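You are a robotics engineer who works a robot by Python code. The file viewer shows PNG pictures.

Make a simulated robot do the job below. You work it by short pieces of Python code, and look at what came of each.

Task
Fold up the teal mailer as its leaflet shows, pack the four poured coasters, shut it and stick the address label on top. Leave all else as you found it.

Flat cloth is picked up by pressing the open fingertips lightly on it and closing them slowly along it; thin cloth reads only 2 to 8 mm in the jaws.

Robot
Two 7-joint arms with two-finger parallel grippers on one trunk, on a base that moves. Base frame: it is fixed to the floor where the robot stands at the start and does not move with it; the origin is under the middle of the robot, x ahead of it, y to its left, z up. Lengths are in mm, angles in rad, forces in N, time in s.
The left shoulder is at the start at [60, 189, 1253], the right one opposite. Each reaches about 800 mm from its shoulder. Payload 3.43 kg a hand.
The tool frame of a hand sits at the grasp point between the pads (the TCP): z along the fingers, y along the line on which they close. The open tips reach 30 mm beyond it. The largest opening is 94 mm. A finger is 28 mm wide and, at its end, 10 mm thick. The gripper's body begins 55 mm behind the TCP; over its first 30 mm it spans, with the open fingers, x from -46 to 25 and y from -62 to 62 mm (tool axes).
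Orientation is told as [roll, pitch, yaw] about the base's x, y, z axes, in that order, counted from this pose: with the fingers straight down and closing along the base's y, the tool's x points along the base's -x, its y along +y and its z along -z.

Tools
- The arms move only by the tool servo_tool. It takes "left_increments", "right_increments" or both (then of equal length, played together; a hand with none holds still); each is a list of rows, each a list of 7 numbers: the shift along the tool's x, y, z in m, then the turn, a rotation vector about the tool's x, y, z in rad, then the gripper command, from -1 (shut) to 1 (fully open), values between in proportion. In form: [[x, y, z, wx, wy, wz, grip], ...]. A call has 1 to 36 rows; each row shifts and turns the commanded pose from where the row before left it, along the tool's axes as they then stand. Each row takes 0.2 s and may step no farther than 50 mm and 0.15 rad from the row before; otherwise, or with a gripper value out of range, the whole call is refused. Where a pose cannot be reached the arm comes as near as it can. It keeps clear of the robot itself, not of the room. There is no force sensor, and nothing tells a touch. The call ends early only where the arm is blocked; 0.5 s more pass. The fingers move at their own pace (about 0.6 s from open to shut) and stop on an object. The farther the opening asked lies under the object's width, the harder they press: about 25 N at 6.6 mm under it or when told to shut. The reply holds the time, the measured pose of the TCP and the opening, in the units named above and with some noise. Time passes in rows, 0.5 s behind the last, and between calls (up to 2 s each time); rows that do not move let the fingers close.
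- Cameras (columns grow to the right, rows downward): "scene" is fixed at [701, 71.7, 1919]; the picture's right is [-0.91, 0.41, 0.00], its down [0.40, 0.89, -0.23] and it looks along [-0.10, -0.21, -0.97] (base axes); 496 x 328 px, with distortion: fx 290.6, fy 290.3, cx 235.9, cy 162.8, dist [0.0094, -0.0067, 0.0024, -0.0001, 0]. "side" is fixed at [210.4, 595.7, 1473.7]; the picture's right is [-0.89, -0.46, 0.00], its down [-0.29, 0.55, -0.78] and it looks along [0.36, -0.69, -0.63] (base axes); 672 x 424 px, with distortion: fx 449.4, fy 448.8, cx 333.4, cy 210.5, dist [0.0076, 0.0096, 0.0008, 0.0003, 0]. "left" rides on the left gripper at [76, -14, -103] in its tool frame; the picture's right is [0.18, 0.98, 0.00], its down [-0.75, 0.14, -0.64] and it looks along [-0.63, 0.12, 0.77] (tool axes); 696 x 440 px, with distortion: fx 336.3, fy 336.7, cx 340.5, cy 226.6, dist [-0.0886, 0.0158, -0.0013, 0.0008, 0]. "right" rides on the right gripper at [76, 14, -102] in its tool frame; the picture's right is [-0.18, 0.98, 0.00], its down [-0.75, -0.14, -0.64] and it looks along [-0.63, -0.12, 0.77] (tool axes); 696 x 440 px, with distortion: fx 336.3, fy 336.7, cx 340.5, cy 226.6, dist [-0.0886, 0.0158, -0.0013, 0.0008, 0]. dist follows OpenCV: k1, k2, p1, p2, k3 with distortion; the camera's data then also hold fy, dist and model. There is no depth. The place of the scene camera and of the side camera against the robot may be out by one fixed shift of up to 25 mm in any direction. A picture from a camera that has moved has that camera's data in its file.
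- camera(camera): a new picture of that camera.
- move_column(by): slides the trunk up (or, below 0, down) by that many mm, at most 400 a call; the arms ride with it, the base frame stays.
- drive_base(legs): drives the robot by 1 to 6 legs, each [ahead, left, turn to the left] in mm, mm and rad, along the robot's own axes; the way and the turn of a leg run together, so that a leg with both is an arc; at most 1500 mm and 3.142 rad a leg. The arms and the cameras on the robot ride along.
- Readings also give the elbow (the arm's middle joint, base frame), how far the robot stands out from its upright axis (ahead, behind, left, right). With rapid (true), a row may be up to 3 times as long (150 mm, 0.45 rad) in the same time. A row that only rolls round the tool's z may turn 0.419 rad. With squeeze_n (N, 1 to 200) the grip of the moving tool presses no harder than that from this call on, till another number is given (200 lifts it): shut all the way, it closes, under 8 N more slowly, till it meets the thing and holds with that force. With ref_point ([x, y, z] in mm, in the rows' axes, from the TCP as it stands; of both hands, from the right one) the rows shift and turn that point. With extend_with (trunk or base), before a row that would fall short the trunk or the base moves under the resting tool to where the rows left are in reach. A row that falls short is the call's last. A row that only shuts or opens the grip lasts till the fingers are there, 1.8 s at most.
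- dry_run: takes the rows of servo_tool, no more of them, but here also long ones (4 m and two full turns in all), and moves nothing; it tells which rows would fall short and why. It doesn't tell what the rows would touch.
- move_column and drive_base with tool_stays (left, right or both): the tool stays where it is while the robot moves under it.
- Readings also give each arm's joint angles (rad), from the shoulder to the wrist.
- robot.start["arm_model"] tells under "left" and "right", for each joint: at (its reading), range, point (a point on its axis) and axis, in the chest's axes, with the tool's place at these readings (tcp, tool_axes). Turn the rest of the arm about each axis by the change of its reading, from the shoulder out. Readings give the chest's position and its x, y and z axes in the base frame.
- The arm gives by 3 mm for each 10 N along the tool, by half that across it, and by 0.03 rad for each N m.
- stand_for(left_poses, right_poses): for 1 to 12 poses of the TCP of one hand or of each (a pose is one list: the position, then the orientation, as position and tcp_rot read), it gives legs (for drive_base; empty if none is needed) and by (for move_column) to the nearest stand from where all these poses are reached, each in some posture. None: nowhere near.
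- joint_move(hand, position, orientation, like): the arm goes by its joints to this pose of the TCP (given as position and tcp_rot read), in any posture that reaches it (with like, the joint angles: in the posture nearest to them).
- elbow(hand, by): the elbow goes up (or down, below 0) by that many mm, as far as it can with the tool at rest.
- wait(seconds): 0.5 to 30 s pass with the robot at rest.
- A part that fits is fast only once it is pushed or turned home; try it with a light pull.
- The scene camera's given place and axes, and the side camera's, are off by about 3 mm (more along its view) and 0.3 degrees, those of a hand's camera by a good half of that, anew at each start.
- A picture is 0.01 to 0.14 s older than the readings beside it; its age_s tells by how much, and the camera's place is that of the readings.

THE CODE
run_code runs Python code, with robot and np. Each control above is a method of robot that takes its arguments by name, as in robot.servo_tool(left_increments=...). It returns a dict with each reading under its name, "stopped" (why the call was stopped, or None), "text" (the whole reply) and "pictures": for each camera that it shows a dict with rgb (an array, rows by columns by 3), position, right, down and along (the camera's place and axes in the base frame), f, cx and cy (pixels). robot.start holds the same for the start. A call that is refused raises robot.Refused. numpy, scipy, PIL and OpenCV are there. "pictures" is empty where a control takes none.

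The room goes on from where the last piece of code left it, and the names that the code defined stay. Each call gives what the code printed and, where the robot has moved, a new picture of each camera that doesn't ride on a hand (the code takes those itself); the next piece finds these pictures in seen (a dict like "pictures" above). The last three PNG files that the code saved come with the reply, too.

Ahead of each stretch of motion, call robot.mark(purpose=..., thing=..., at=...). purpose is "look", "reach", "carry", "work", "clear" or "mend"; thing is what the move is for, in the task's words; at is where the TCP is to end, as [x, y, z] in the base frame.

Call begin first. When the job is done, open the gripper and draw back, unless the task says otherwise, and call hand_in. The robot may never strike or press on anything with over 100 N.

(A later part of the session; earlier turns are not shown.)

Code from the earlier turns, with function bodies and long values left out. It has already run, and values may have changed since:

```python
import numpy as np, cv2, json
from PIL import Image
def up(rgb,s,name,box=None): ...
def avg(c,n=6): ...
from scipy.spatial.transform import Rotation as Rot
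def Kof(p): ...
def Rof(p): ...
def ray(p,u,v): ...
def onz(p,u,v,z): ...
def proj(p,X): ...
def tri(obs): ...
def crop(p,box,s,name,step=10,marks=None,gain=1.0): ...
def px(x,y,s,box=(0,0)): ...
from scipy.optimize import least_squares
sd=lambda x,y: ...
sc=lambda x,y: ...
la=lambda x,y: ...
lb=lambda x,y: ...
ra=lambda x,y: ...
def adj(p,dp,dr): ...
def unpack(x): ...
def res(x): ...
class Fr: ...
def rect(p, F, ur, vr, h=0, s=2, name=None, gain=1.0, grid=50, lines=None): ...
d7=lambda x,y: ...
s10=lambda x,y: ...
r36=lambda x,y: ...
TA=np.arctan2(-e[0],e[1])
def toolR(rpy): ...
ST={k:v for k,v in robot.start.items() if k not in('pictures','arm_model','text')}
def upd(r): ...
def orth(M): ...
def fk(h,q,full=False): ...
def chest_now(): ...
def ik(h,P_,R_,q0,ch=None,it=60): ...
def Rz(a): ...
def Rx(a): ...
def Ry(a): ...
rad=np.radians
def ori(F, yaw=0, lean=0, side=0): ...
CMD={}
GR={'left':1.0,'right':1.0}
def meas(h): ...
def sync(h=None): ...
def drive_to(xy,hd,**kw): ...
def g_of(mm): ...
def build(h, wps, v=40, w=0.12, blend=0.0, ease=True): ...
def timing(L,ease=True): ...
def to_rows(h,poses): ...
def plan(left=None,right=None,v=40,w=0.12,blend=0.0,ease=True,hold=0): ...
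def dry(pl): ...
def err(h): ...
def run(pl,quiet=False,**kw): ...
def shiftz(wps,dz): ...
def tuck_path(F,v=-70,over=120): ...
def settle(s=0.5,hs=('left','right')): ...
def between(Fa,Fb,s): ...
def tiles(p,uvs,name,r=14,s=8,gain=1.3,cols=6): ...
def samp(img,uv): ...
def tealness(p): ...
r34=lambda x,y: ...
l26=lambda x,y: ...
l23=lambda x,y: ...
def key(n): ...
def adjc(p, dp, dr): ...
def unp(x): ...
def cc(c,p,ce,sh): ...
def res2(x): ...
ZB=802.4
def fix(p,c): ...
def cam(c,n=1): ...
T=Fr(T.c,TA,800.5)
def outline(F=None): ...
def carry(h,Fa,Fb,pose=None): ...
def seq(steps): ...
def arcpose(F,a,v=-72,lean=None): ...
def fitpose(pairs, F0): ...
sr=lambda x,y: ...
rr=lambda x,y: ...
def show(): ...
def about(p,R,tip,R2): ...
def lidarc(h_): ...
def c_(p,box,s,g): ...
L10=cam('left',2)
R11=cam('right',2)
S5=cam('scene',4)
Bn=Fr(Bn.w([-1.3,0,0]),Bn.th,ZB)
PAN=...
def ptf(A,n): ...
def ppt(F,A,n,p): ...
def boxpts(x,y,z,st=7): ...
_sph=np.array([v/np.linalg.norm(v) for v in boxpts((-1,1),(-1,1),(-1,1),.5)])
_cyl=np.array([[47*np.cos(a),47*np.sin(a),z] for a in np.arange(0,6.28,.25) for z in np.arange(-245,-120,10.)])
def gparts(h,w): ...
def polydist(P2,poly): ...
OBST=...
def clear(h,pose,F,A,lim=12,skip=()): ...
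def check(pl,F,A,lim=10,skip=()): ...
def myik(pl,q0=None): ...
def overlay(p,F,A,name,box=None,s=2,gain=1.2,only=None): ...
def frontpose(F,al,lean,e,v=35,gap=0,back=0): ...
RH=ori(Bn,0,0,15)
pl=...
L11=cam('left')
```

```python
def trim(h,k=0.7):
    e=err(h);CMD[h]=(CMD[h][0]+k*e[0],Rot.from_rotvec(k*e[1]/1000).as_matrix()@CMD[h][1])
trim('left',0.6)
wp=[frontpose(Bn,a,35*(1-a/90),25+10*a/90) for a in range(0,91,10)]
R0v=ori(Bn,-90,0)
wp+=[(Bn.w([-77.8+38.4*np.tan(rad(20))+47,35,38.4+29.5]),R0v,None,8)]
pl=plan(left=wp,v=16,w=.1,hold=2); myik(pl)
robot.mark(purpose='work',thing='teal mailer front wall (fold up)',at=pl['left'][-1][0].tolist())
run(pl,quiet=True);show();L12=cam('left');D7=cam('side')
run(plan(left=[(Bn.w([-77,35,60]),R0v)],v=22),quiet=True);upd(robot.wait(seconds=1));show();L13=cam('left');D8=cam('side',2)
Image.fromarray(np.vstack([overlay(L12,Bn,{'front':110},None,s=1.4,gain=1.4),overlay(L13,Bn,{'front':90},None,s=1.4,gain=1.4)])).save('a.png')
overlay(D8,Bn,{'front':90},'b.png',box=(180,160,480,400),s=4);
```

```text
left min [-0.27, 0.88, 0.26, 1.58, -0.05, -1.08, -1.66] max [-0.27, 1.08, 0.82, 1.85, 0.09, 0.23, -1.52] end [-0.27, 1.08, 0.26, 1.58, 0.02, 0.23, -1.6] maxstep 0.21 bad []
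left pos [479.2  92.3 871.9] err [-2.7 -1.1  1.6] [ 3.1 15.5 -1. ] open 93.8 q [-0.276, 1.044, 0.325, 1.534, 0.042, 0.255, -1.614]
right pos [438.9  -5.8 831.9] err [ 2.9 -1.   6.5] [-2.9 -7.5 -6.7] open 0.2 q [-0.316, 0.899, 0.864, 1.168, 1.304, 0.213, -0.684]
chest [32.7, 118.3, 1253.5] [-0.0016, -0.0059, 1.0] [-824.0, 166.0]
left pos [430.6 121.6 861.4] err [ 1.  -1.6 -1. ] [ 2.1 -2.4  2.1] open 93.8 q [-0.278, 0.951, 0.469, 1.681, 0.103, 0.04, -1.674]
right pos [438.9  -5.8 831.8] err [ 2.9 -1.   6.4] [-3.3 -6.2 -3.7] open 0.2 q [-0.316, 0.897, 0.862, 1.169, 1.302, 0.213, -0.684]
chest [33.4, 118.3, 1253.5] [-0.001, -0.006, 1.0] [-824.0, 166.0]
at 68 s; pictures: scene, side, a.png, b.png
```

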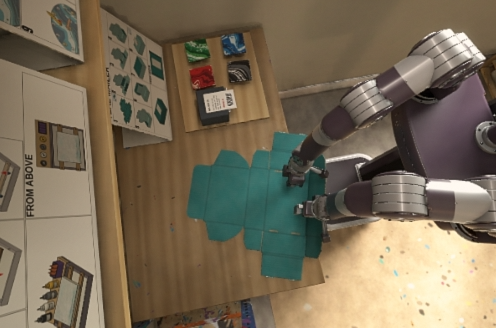

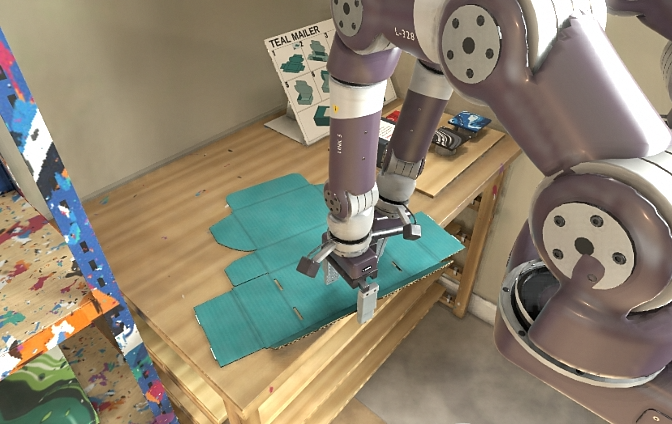

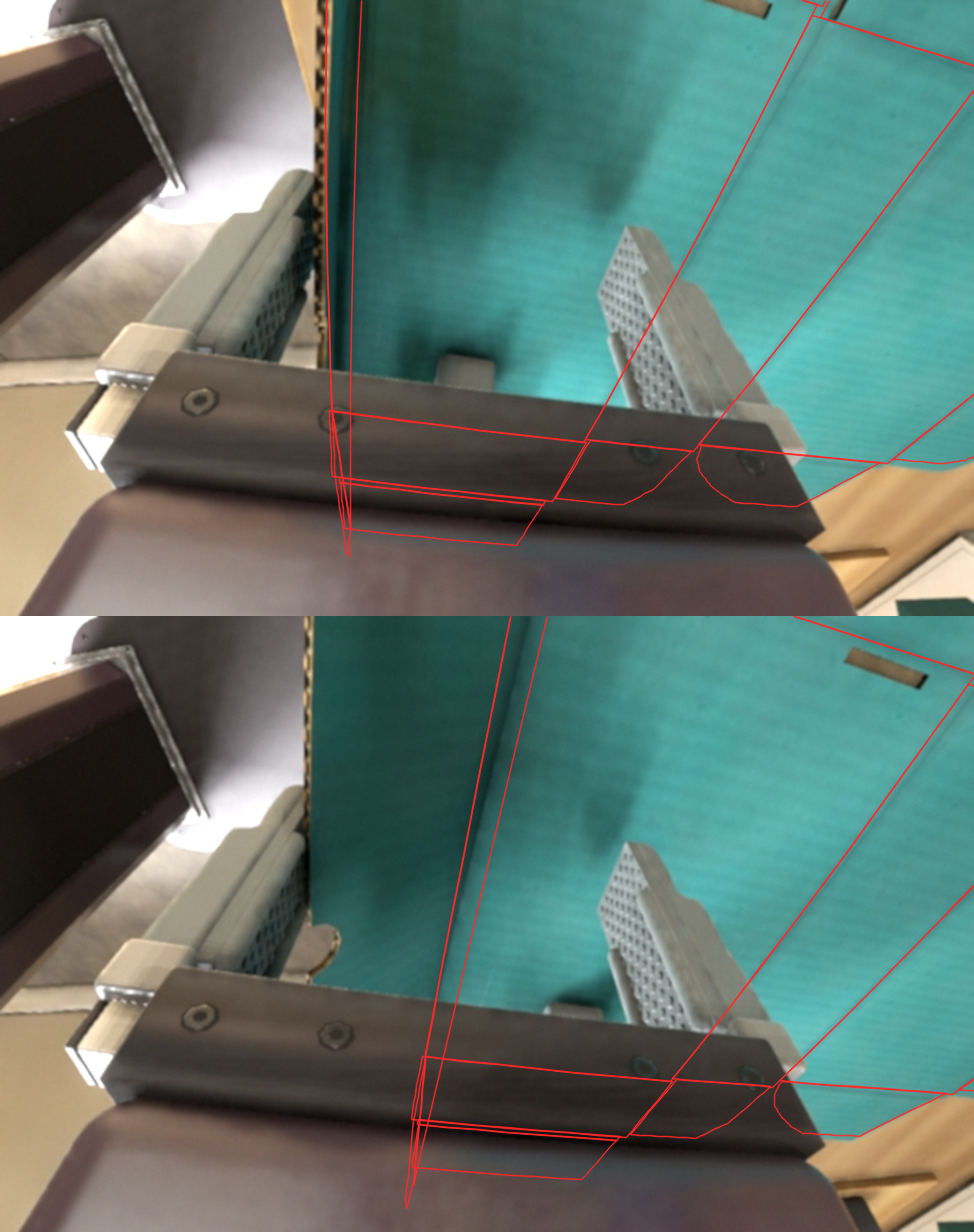

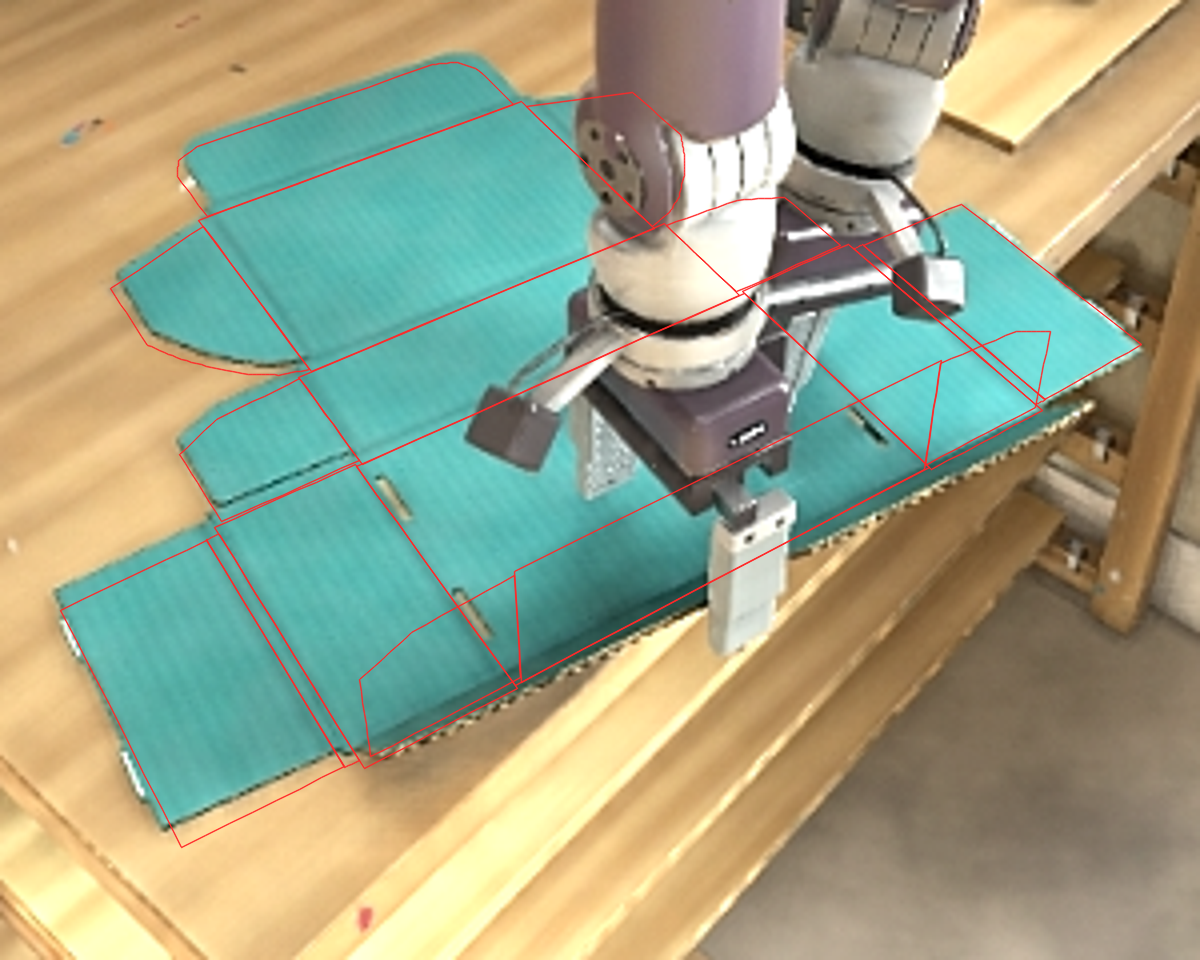

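```python
def fitbox(obs,F0,A0,free,pose=True,pr=True,sig=None,z=False):
    # obs: (picture,panel,point or (point,point) for a line,(u,v))
    n=4 if z else 3
    def un(x):
        F=Fr(F0.c[:2]+x[:2],F0.th+x[2]/200,F0.c[2]+(x[3] if z else 0)) if pose else F0;A=dict(A0);A.update({k:A0.get(k,0)+x[n+i] for i,k in enumerate(free)});return F,A
    def rs(x):
        F,A=un(x);r=[]
        for p,k,pt,uv in obs:
            q=proj(p,ppt(F,A,k,pt))
            if len(q)==1: r+=list(q[0]-uv)
            else:
                q=proj(p,ppt(F,A,k,np.linspace(pt[0],pt[1],25)));i=min(np.argmin(np.linalg.norm(q-uv,axis=1)),23);d=q[i+1]-q[i];w=uv-q[i];r.append((d[0]*w[1]-d[1]*w[0])/np.linalg.norm(d))
        return np.r_[r,x[:n]/(sig or 30),x[n:]/100]
    s=least_squares(rs,np.zeros(n+len(free)),loss='soft_l1');F,A=un(s.x)
    if pr: print('shift',F0.l(F.c),'turn',round(np.degrees(F.th-F0.th),2),{k:round(float(A[k]),1) for k in free},'res',s.fun[:-n-len(free)].round(1),'T',T.l(F.c),round(np.degrees(F.th-TA),1))
    return F,A
o14=lambda x,y:px(x,y,1.4); d4=lambda x,y:px(x,y,4,(180,160))
obs=[(D8,'floor',(40.4,111.7),d4(394,497)),(D8,'floor',(-40.4,111.7),d4(474,613)),(D8,'floor',(-40.4,-111.7),d4(868,425)),(D8,'iL',(70.5,267.7),d4(54,593)),(D8,'iL',(-70.5,267.7),d4(165,826)),(D8,'iR',(70.5,-267.7),d4(962,205)),
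 (L13,'floor',(40.4,111.7),o14(886,668-616)),(L13,'floor',((-76.3,0),(-76.3,110)),o14(520,10)),(L13,'floor',((-76.3,-60),(-76.3,110)),o14(452,330))]
obs2=obs+[(L13,'front',((-149.7,0),(-149.7,110)),o14(313,20)),(L13,'front',((-149.7,0),(-149.7,110)),o14(310,280))]
Bn2,A=fitbox(obs2,Bn,{'front':47},['front'])
obs3=[(L12,'front',((-149.7,0),(-149.7,110)),o14(331,20)),(L12,'front',((-149.7,-30),(-149.7,110)),o14(324,330))]
fitbox(obs3,Bn2,{'front':100},['front'],pose=False)
p,R=meas('left');E=ppt(Bn2,A,'front',[(-149.7,35,-1.8)]);print('edge in tool',(E-p)@R)
crop(L13,(150,100,300,280),6,'a.png',gain=2.2)
```

```text
shift [2.5 0.6 0. ] turn -1.17 {'front': 51.7} res [ 0.4  1.2  0.5  1.1  0.7  0.5  0.6  0.9  0.9  2.1  0.9  0.2  0.9  0.1 -2.6  1.5  0.8 -1.8] T [  65.  -297.7    1.9] -17.3
shift [0. 0. 0.] turn 0.0 {'front': 102.4} res [ 0.6 -1.5] T [  65.  -297.7    1.9] -17.3
edge in tool [[  4.  -44.5   2.4]]
at 68 s; pictures: a.png
```

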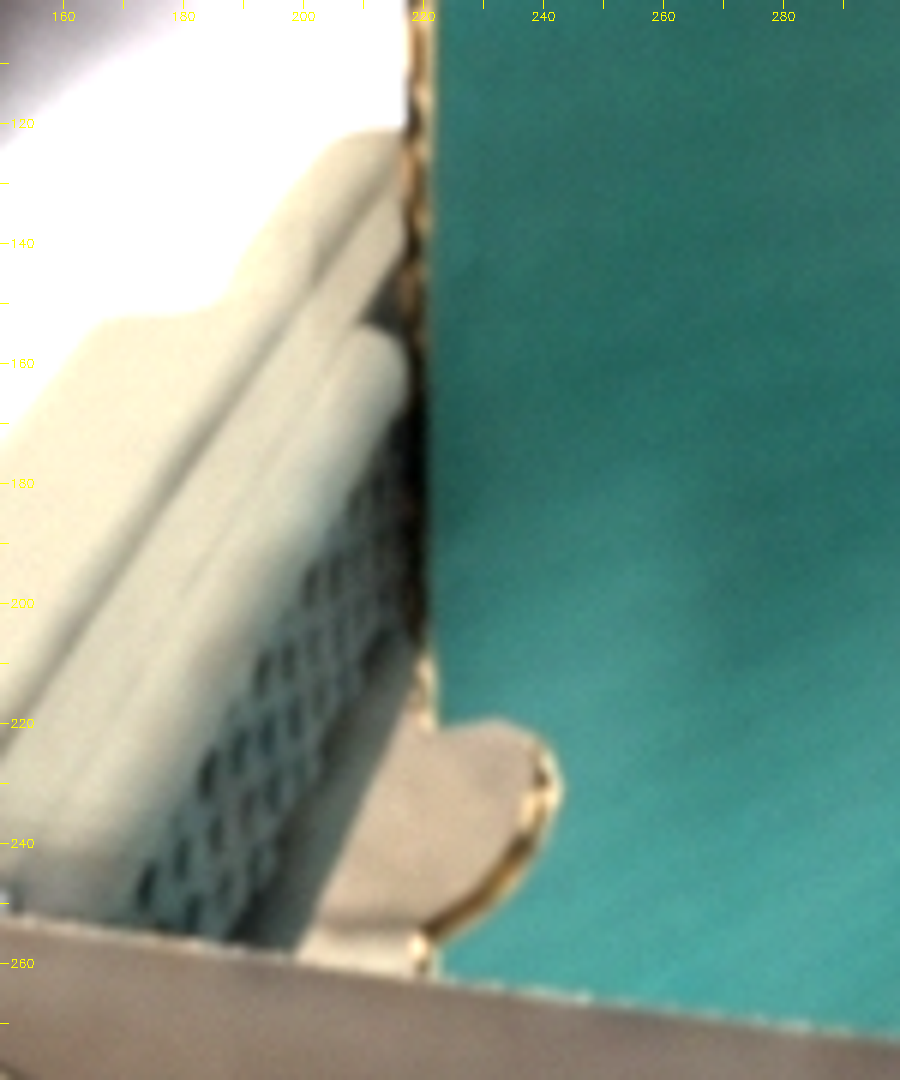

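```python
robot.mark(purpose='look',thing='teal mailer front wall (spring-back)',at=Bn2.w([-100,35,46]).tolist())
run(plan(left=[(Bn2.w([-100,35,46]),None)],v=14),quiet=True);upd(robot.wait(seconds=1));show();L14=cam('left');
upd(robot.wait(seconds=4));L15=cam('left');D9=cam('side',2)
Image.fromarray(np.vstack([overlay(p,Bn2,{'front':45},None,s=2,gain=1.6,box=(0,0,696,300),only=['front','floor']) for p in(L14,L15)])).save('a.png')
```

```text
left pos [415.1 135.1 847.1] err [ 1.3 -0.1 -1.3] [ 5.7 -2.1  2.1] open 93.8 q [-0.267, 0.922, 0.593, 1.644, -0.003, -0.021, -1.576]
right pos [438.9  -5.7 831.8] err [ 2.9 -0.9  6.4] [-3.3 -6.2 -1.7] open 0.2 q [-0.316, 0.897, 0.862, 1.169, 1.3, 0.215, -0.686]
chest [33.4, 118.3, 1253.5] [-0.001, -0.006, 1.0] [-824.0, 166.0]
at 74 s; pictures: scene, side, a.png
```

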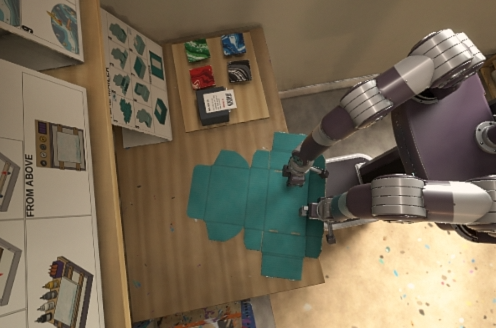

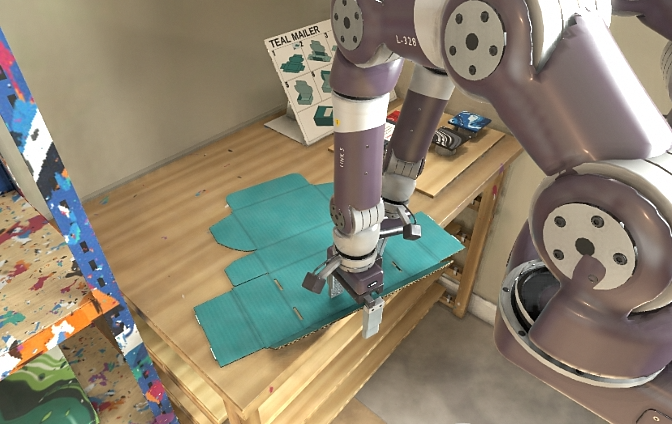

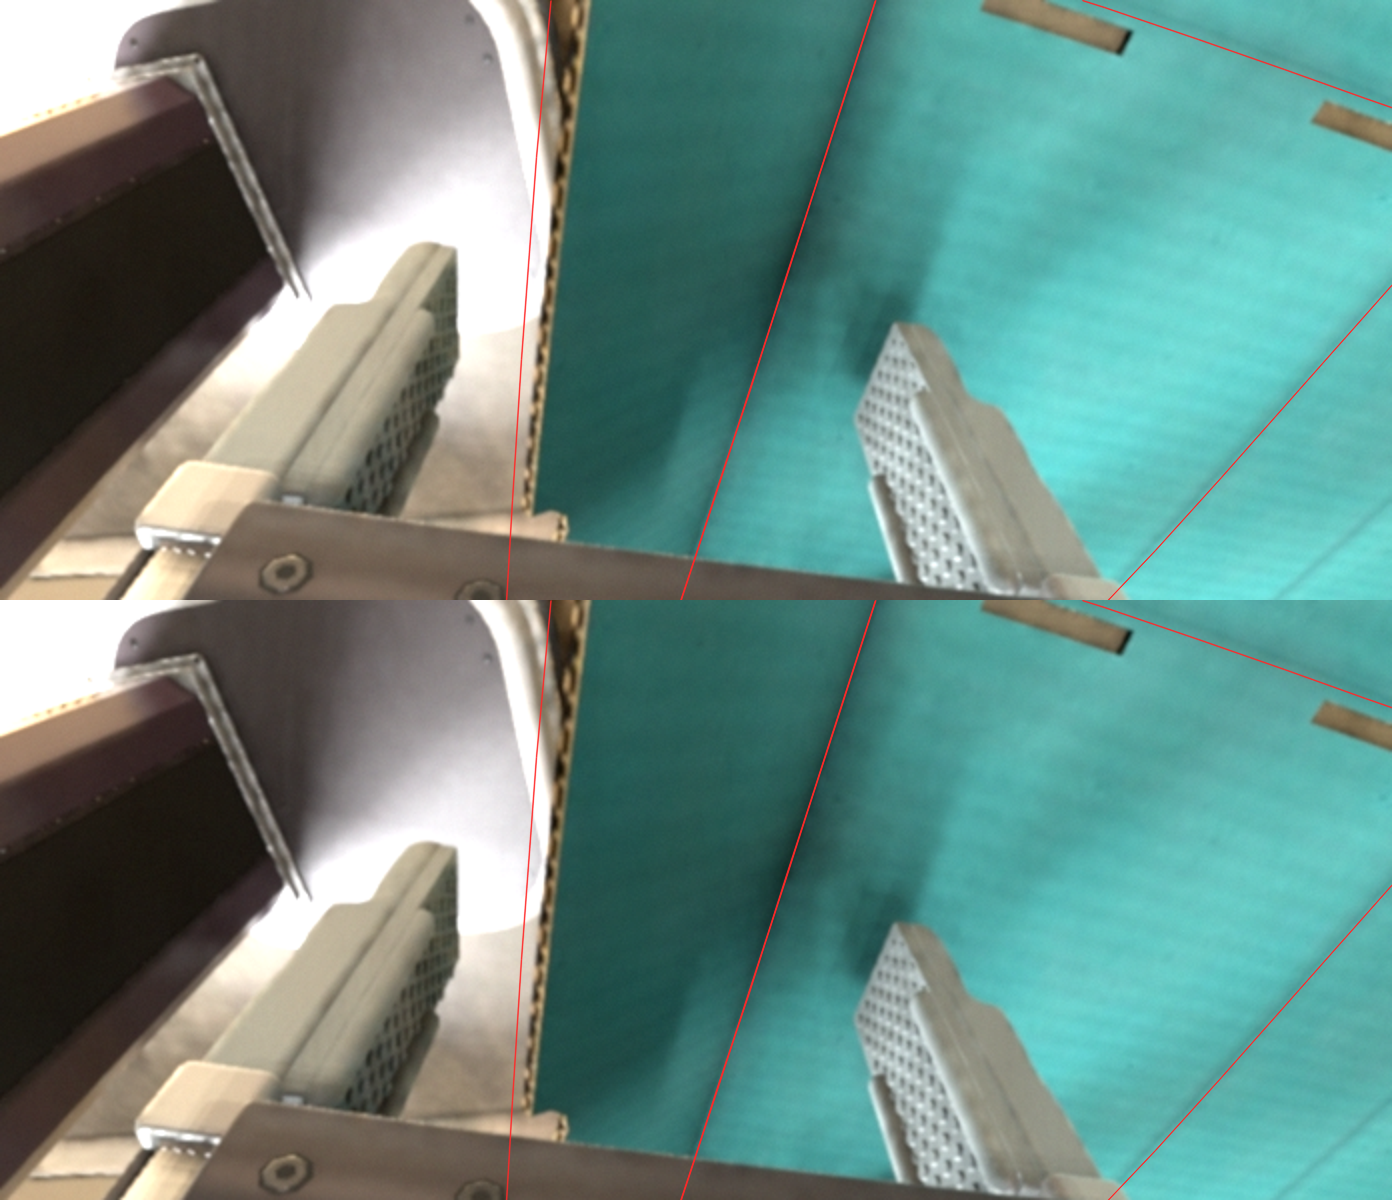

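```python
Bn=Bn2
def overpose(F,al,r=60,v=35):
    P_=np.array([-76.3-r*np.cos(rad(al))-1.5*np.sin(rad(al)),v,r*np.sin(rad(al))-1.5*np.cos(rad(al))])
    return F.w(P_+[47,0,29.5]),ori(F,-90,0)
robot.mark(purpose='work',thing='teal mailer front wall (overbend so that it stands)',at=overpose(Bn,146)[0].tolist())
RH=ori(Bn,0,0,15)
pr=plan(right=[(Bn.w([-6,-73,38]),RH),(Bn.w([22,-73,38]),RH),(Bn.w([22,-73,23]),RH)],v=14,blend=.4)
n=len(pr['right'])
pl0=plan(left=[(Bn.w([-128+47,35,44+29.5]),R0v)],v=8); l0=pl0['left']; l0=[l0[min(len(l0)-1,int(round((i+1)*len(l0)/n))-1)] for i in range(n)]
run({'left':l0,'right':pr['right']},quiet=True)
wp=[(Bn.w([-103+47,35,55+29.5]),ori(Bn,-90,0))]+[overpose(Bn,a) for a in(90,100,110,120,130,138,146)]
run(plan(left=wp,v=14,hold=2),quiet=True);show();L16=cam('left');D10=cam('side')
wp=[overpose(Bn,a) for a in(130,115,100)]+[(Bn.w([-60,35,80]),None),(Bn.w([-77,35,60]),None)]
run(plan(left=wp,v=20,blend=.5),quiet=True);upd(robot.wait(seconds=.5));show();L17=cam('left');D11=cam('side',2)
Image.fromarray(np.vstack([overlay(L16,Bn,{'front':143},None,s=2,gain=1.6,box=(0,0,696,300),only=['front','floor']),overlay(L17,Bn,{'front':90},None,s=2,gain=1.6,box=(0,0,696,300),only=['front','floor'])])).save('a.png')
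Image.fromarray(np.vstack([overlay(D10,Bn,{'front':143},None,box=(180,200,480,380),s=4),overlay(D11,Bn,{'front':90},None,box=(180,200,480,380),s=4)])).save('b.png')
```

```text
left pos [515.   72.8 868.6] err [-1.4 -1.1  1.9] [13.  17.9  5.6] open 93.8 q [-0.278, 1.103, 0.358, 1.286, 0.009, 0.419, -1.597]
right pos [464.5 -21.  832. ] err [ 1.4 -0.9  6.6] [-1.  -4.1  3.8] open 0.2 q [-0.272, 1.028, 0.646, 1.223, 1.134, 0.237, -0.545]
chest [33.1, 117.8, 1252.8] [-0.0021, -0.0055, 1.0] [-824.0, 166.0]
left pos [432.4 123.3 864.3] err [-1.1 -0.1  1.9] [ 6.5 -2.7  5.5] open 93.8 q [-0.274, 0.897, 0.565, 1.609, -0.016, 0.07, -1.576]
right pos [464.7 -21.  832. ] err [ 1.6 -0.9  6.6] [-2.2 -2.2  3.7] open 0.2 q [-0.272, 1.026, 0.644, 1.225, 1.133, 0.237, -0.543]
chest [33.1, 117.6, 1254.0] [-0.0013, -0.0056, 1.0] [-824.0, 166.0]
at 81 s; pictures: scene, side, a.png, b.png
```

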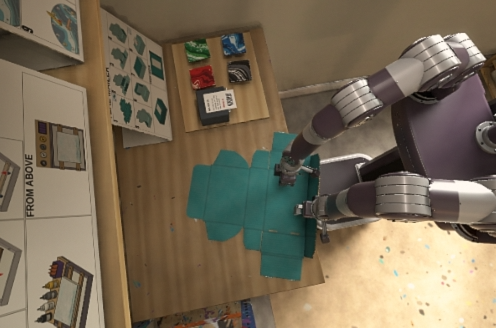

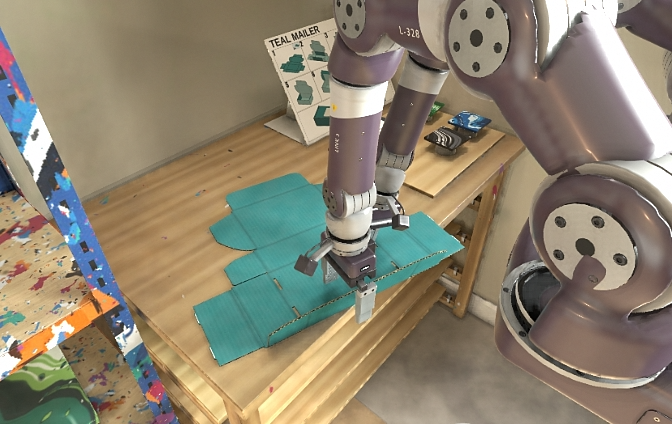

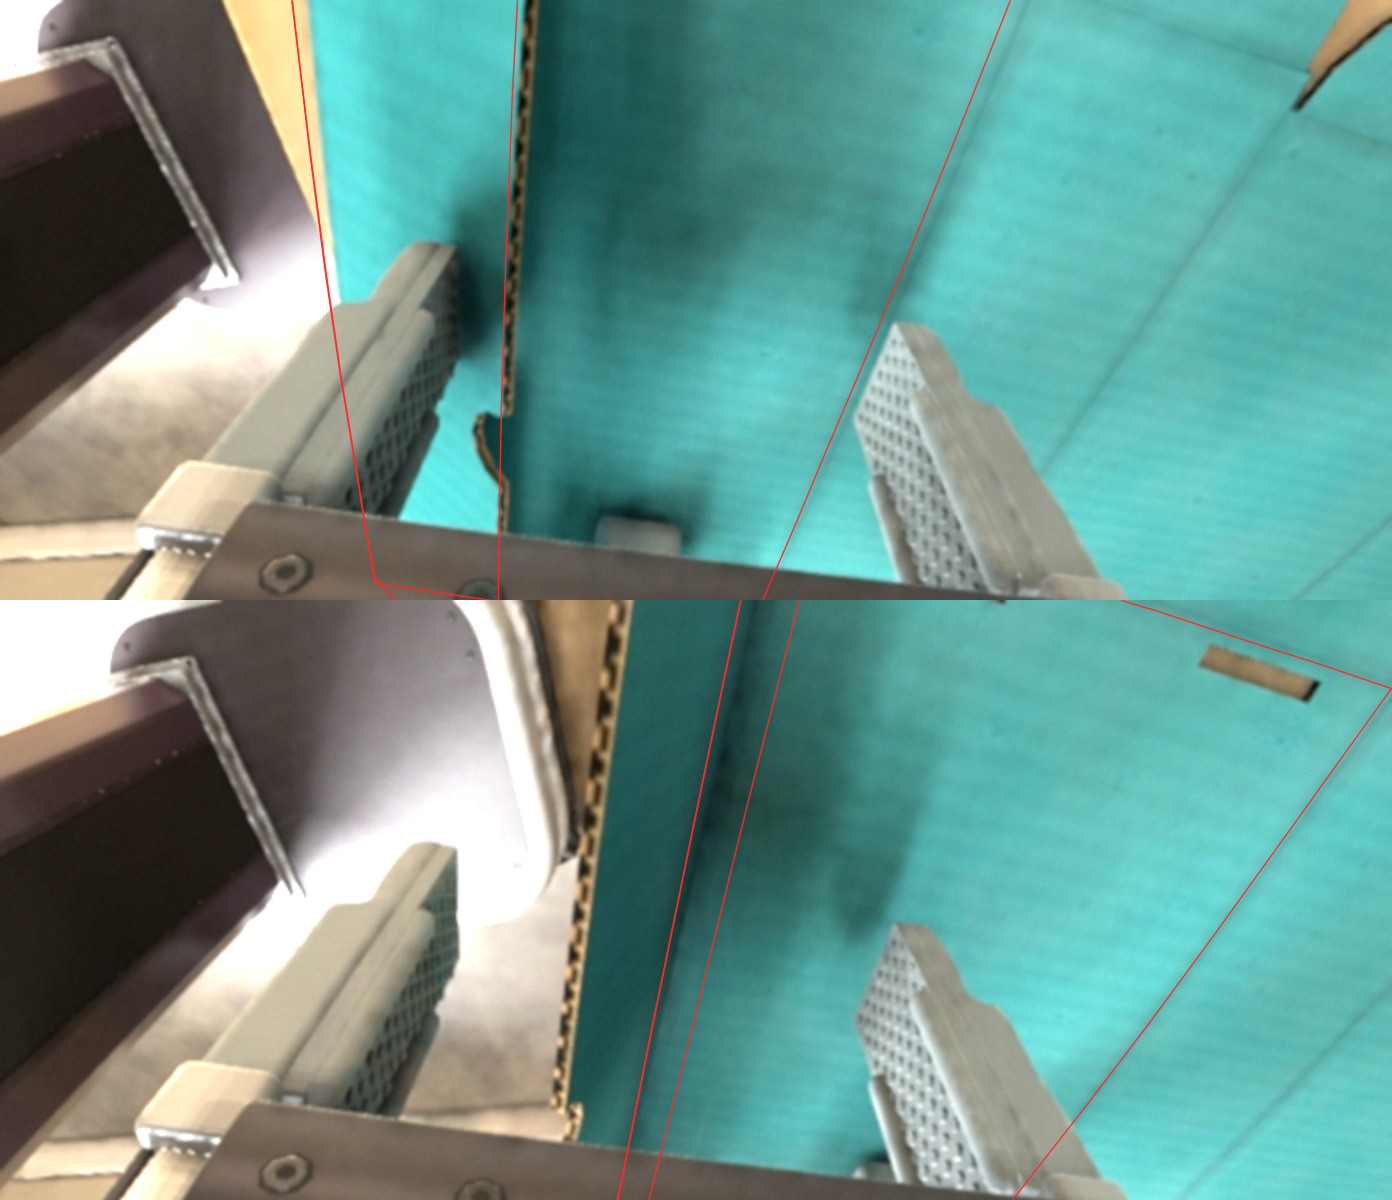

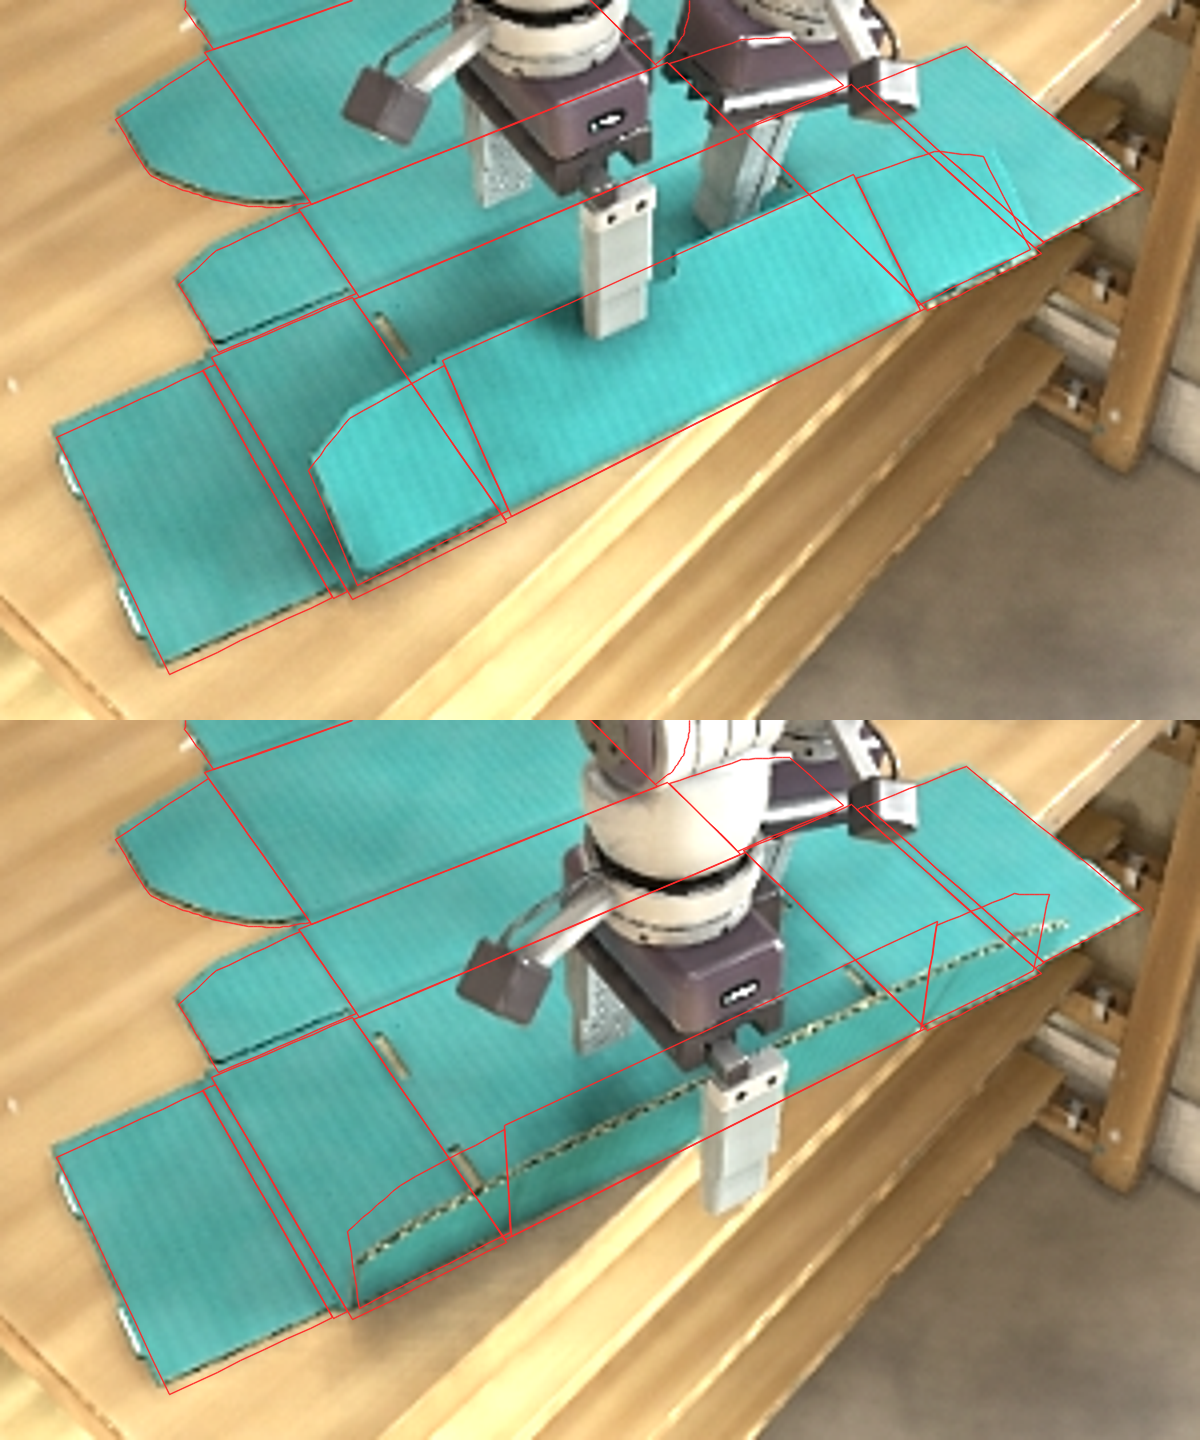

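```python
o2=lambda x,y:px(x,y,2); d4b=lambda x,y:px(x,y,4,(180,200))
obs=[(D11,'floor',(40.4,111.7),d4b(390,1055-720)),(D11,'floor',(-40.4,-111.7),d4b(863,982-720)),(D11,'iL',(70.5,267.7),d4b(52,1144-720)),(D11,'iL',(-70.5,267.7),d4b(162,1384-720)),(D11,'iR',(70.5,-267.7),d4b(966,767-720)),
 (L17,'floor',(40.4,111.7),o2(1260,74)),(L17,'floor',((-76.3,0),(-76.3,110)),o2(755,20)),(L17,'front',((-149.7,0),(-149.7,110)),o2(631,20)),(L17,'front',((-149.7,0),(-149.7,110)),o2(571,490))]
Bn,A=fitbox(obs,Bn,{'front':70},['front'])
fitbox([(L16,'front',((-149.7,0),(-149.7,110)),o2(539,20)),(L16,'front',((-149.7,0),(-149.7,110)),o2(516,400))],Bn,{'front':143},['front'],pose=False)
robot.mark(purpose='work',thing='teal mailer front wall (fold flat once so that it stands)',at=overpose(Bn,175)[0].tolist())
wp=[(Bn.w([-103+47,35,55+29.5]),ori(Bn,-90,0))]+[overpose(Bn,a) for a in(90,105,120,135,150,162)]
run(plan(left=wp,v=18),quiet=True);print(err('left'))
for a in(170,176):
    if err('left')[0][2]<6: run({'left':[(*overpose(Bn,a),1.)]},quiet=True);print(a,err('left'))
L18=cam('left');D12=cam('side')
wp=[overpose(Bn,a) for a in(160,140,120,100)]+[(Bn.w([-60,35,80]),None),(Bn.w([-79,35,56]),None)]
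run(plan(left=wp,v=22,blend=.5),quiet=True);upd(robot.wait(seconds=.5));show();L19=cam('left');D13=cam('side',2)
Image.fromarray(np.vstack([overlay(L18,Bn,{'front':172},None,s=1.6,gain=1.6,box=(0,0,696,300),only=['front','floor']),overlay(L19,Bn,{'front':85},None,s=1.6,gain=1.6,box=(0,0,696,300),only=['front','floor'])])).save('a.png')
Image.fromarray(np.vstack([overlay(D12,Bn,{'front':172},None,box=(180,200,480,380),s=3),overlay(D13,Bn,{'front':85},None,box=(180,200,480,380),s=3)])).save('b.png')
```

```text
shift [3.1 0.5 0. ] turn -0.36 {'front': 72.5} res [ 0.5  0.5  0.9  0.7  0.2  1.4  0.   0.6 -0.5 -0.6  3.2  0.7  0.5 -0.3  0.5] T [  68.1 -298.2    1.9] -17.7
shift [0. 0. 0.] turn 0.0 {'front': 143.0} res [-0.  0.] T [  68.1 -298.2    1.9] -17.7
(array([-5.8,  0.7,  8.8]), array([23.3, 44.3,  2.8]))
left pos [435.3 121.2 859.4] err [ 0.2 -2.4  1. ] [1.9 1.2 3.9] open 93.8 q [-0.269, 0.908, 0.579, 1.58, 0.058, 0.077, -1.662]
right pos [464.8 -21.2 832. ] err [ 1.7 -1.1  6.6] [1.5 0.2 6.7] open 0.2 q [-0.271, 1.03, 0.641, 1.227, 1.129, 0.239, -0.541]
chest [33.1, 119.1, 1253.6] [-0.0014, -0.0055, 1.0] [-824.0, 166.0]
at 87 s; pictures: scene, side, a.png, b.png
```

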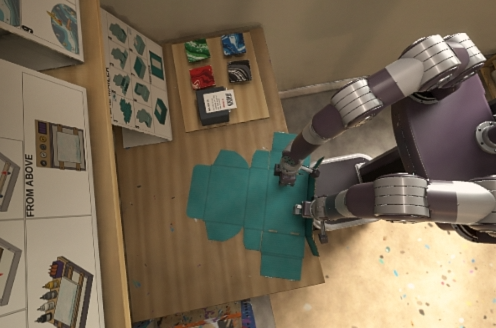

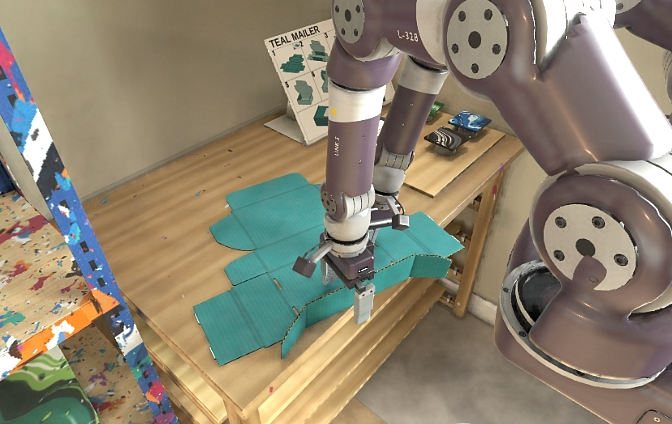

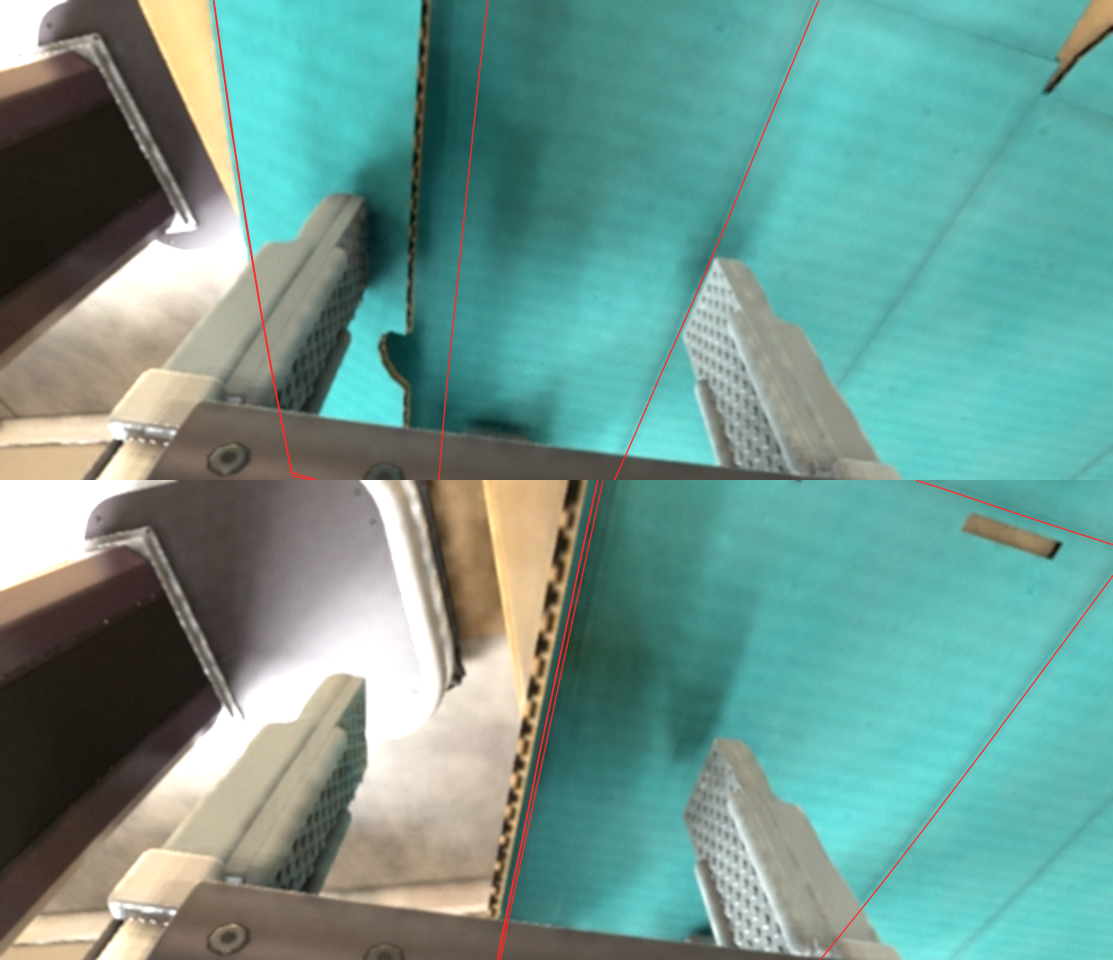

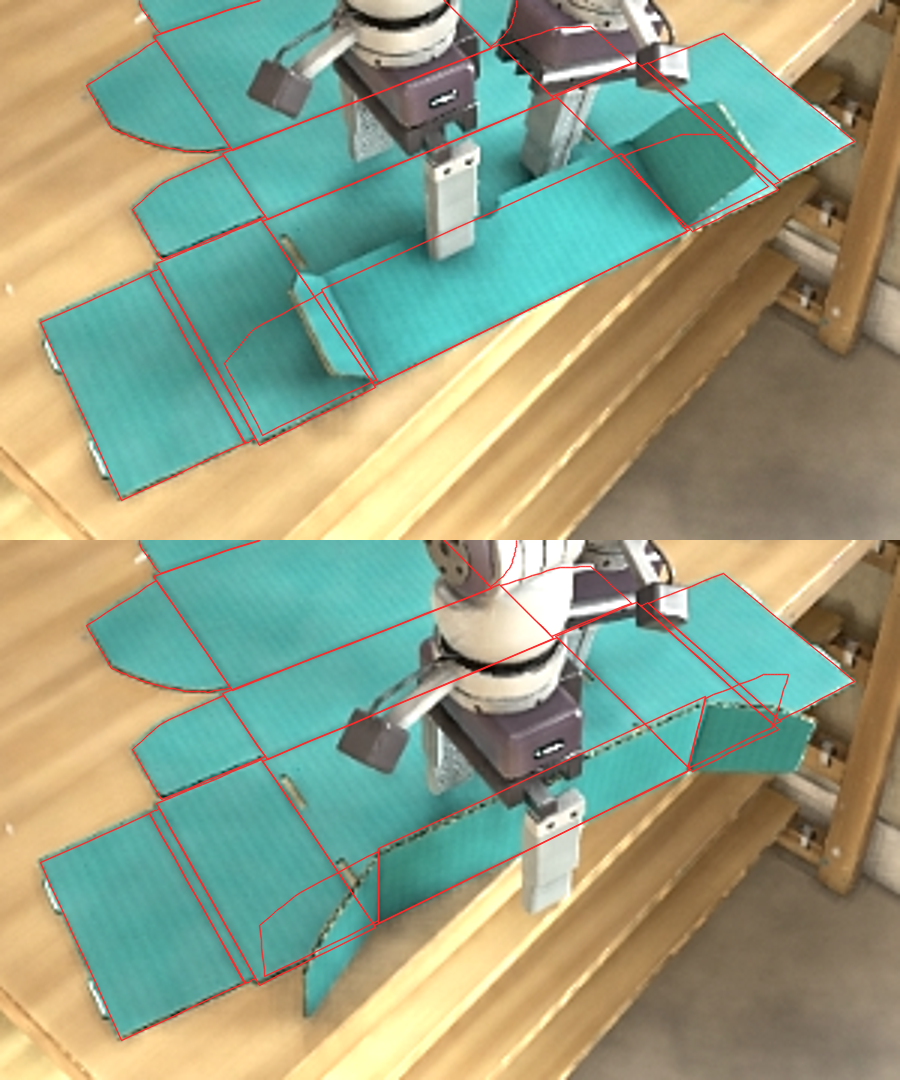

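```python
S6=cam('scene',4);R12=cam('right')
d3=lambda x,y:px(x,y,3,(180,200)); o16=lambda x,y:px(x,y,1.6)
obs=[(D12,'eFL',(-79.3,186.2),d3(331,376)),(D12,'eFL',(-131.2,186.2),d3(292,291)),(D12,'eFR',(-79.3,-186.2),d3(757,168)),(D12,'eFR',(-131.2,-186.2),d3(716,101)),(D12,'front',(-149.7,114),d3(318,274)),
(L18,'front',((-149.7,0),(-149.7,110)),o16(431,20)),(L18,'front',((-149.7,0),(-149.7,110)),o16(414,320))]
fitbox(obs,Bn,{'front':155,'eFL':-60,'eFR':-60},['front','eFL','eFR'],pose=False)
obs=[(D13,'eFL',(-79.3,186.2),d3(306,1016-540)),(D13,'eFL',(-131.2,186.2),d3(304,968-540)),(D13,'eFR',(-79.3,-186.2),d3(800,771-540)),(D13,'eFR',(-131.2,-186.2),d3(812,722-540)),
(L19,'front',((-149.7,0),(-149.7,110)),o16(585,20)),(L19,'front',((-149.7,0),(-149.7,110)),o16(501,420))]
_,A=fitbox(obs,Bn,{'front':82,'eFL':-50,'eFR':-50},['front','eFL','eFR'],pose=False)
crop(D13,(250,230,480,380),6,'a.png',step=0); crop(D12,(250,210,480,350),6,'b.png',step=0); up(R12['rgb'],1.8,'c.png')
```

```text
shift [0. 0. 0.] turn 0.0 {'front': 152.0, 'eFL': -58.1, 'eFR': -69.1} res [ 1.1  2.8  0.3  1.9  0.9  2.8 -0.   1.2  1.9 -1.1 -0.6 -0.8] T [  68.1 -298.2    1.9] -17.7
shift [0. 0. 0.] turn 0.0 {'front': 83.5, 'eFL': -27.8, 'eFR': -31.1} res [-0.3  0.8 -0.4  0.6 -0.8  0.3  1.6 -0.4  0.5 -1.8] T [  68.1 -298.2    1.9] -17.7
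at 87 s; pictures: a.png, b.png, c.png
```

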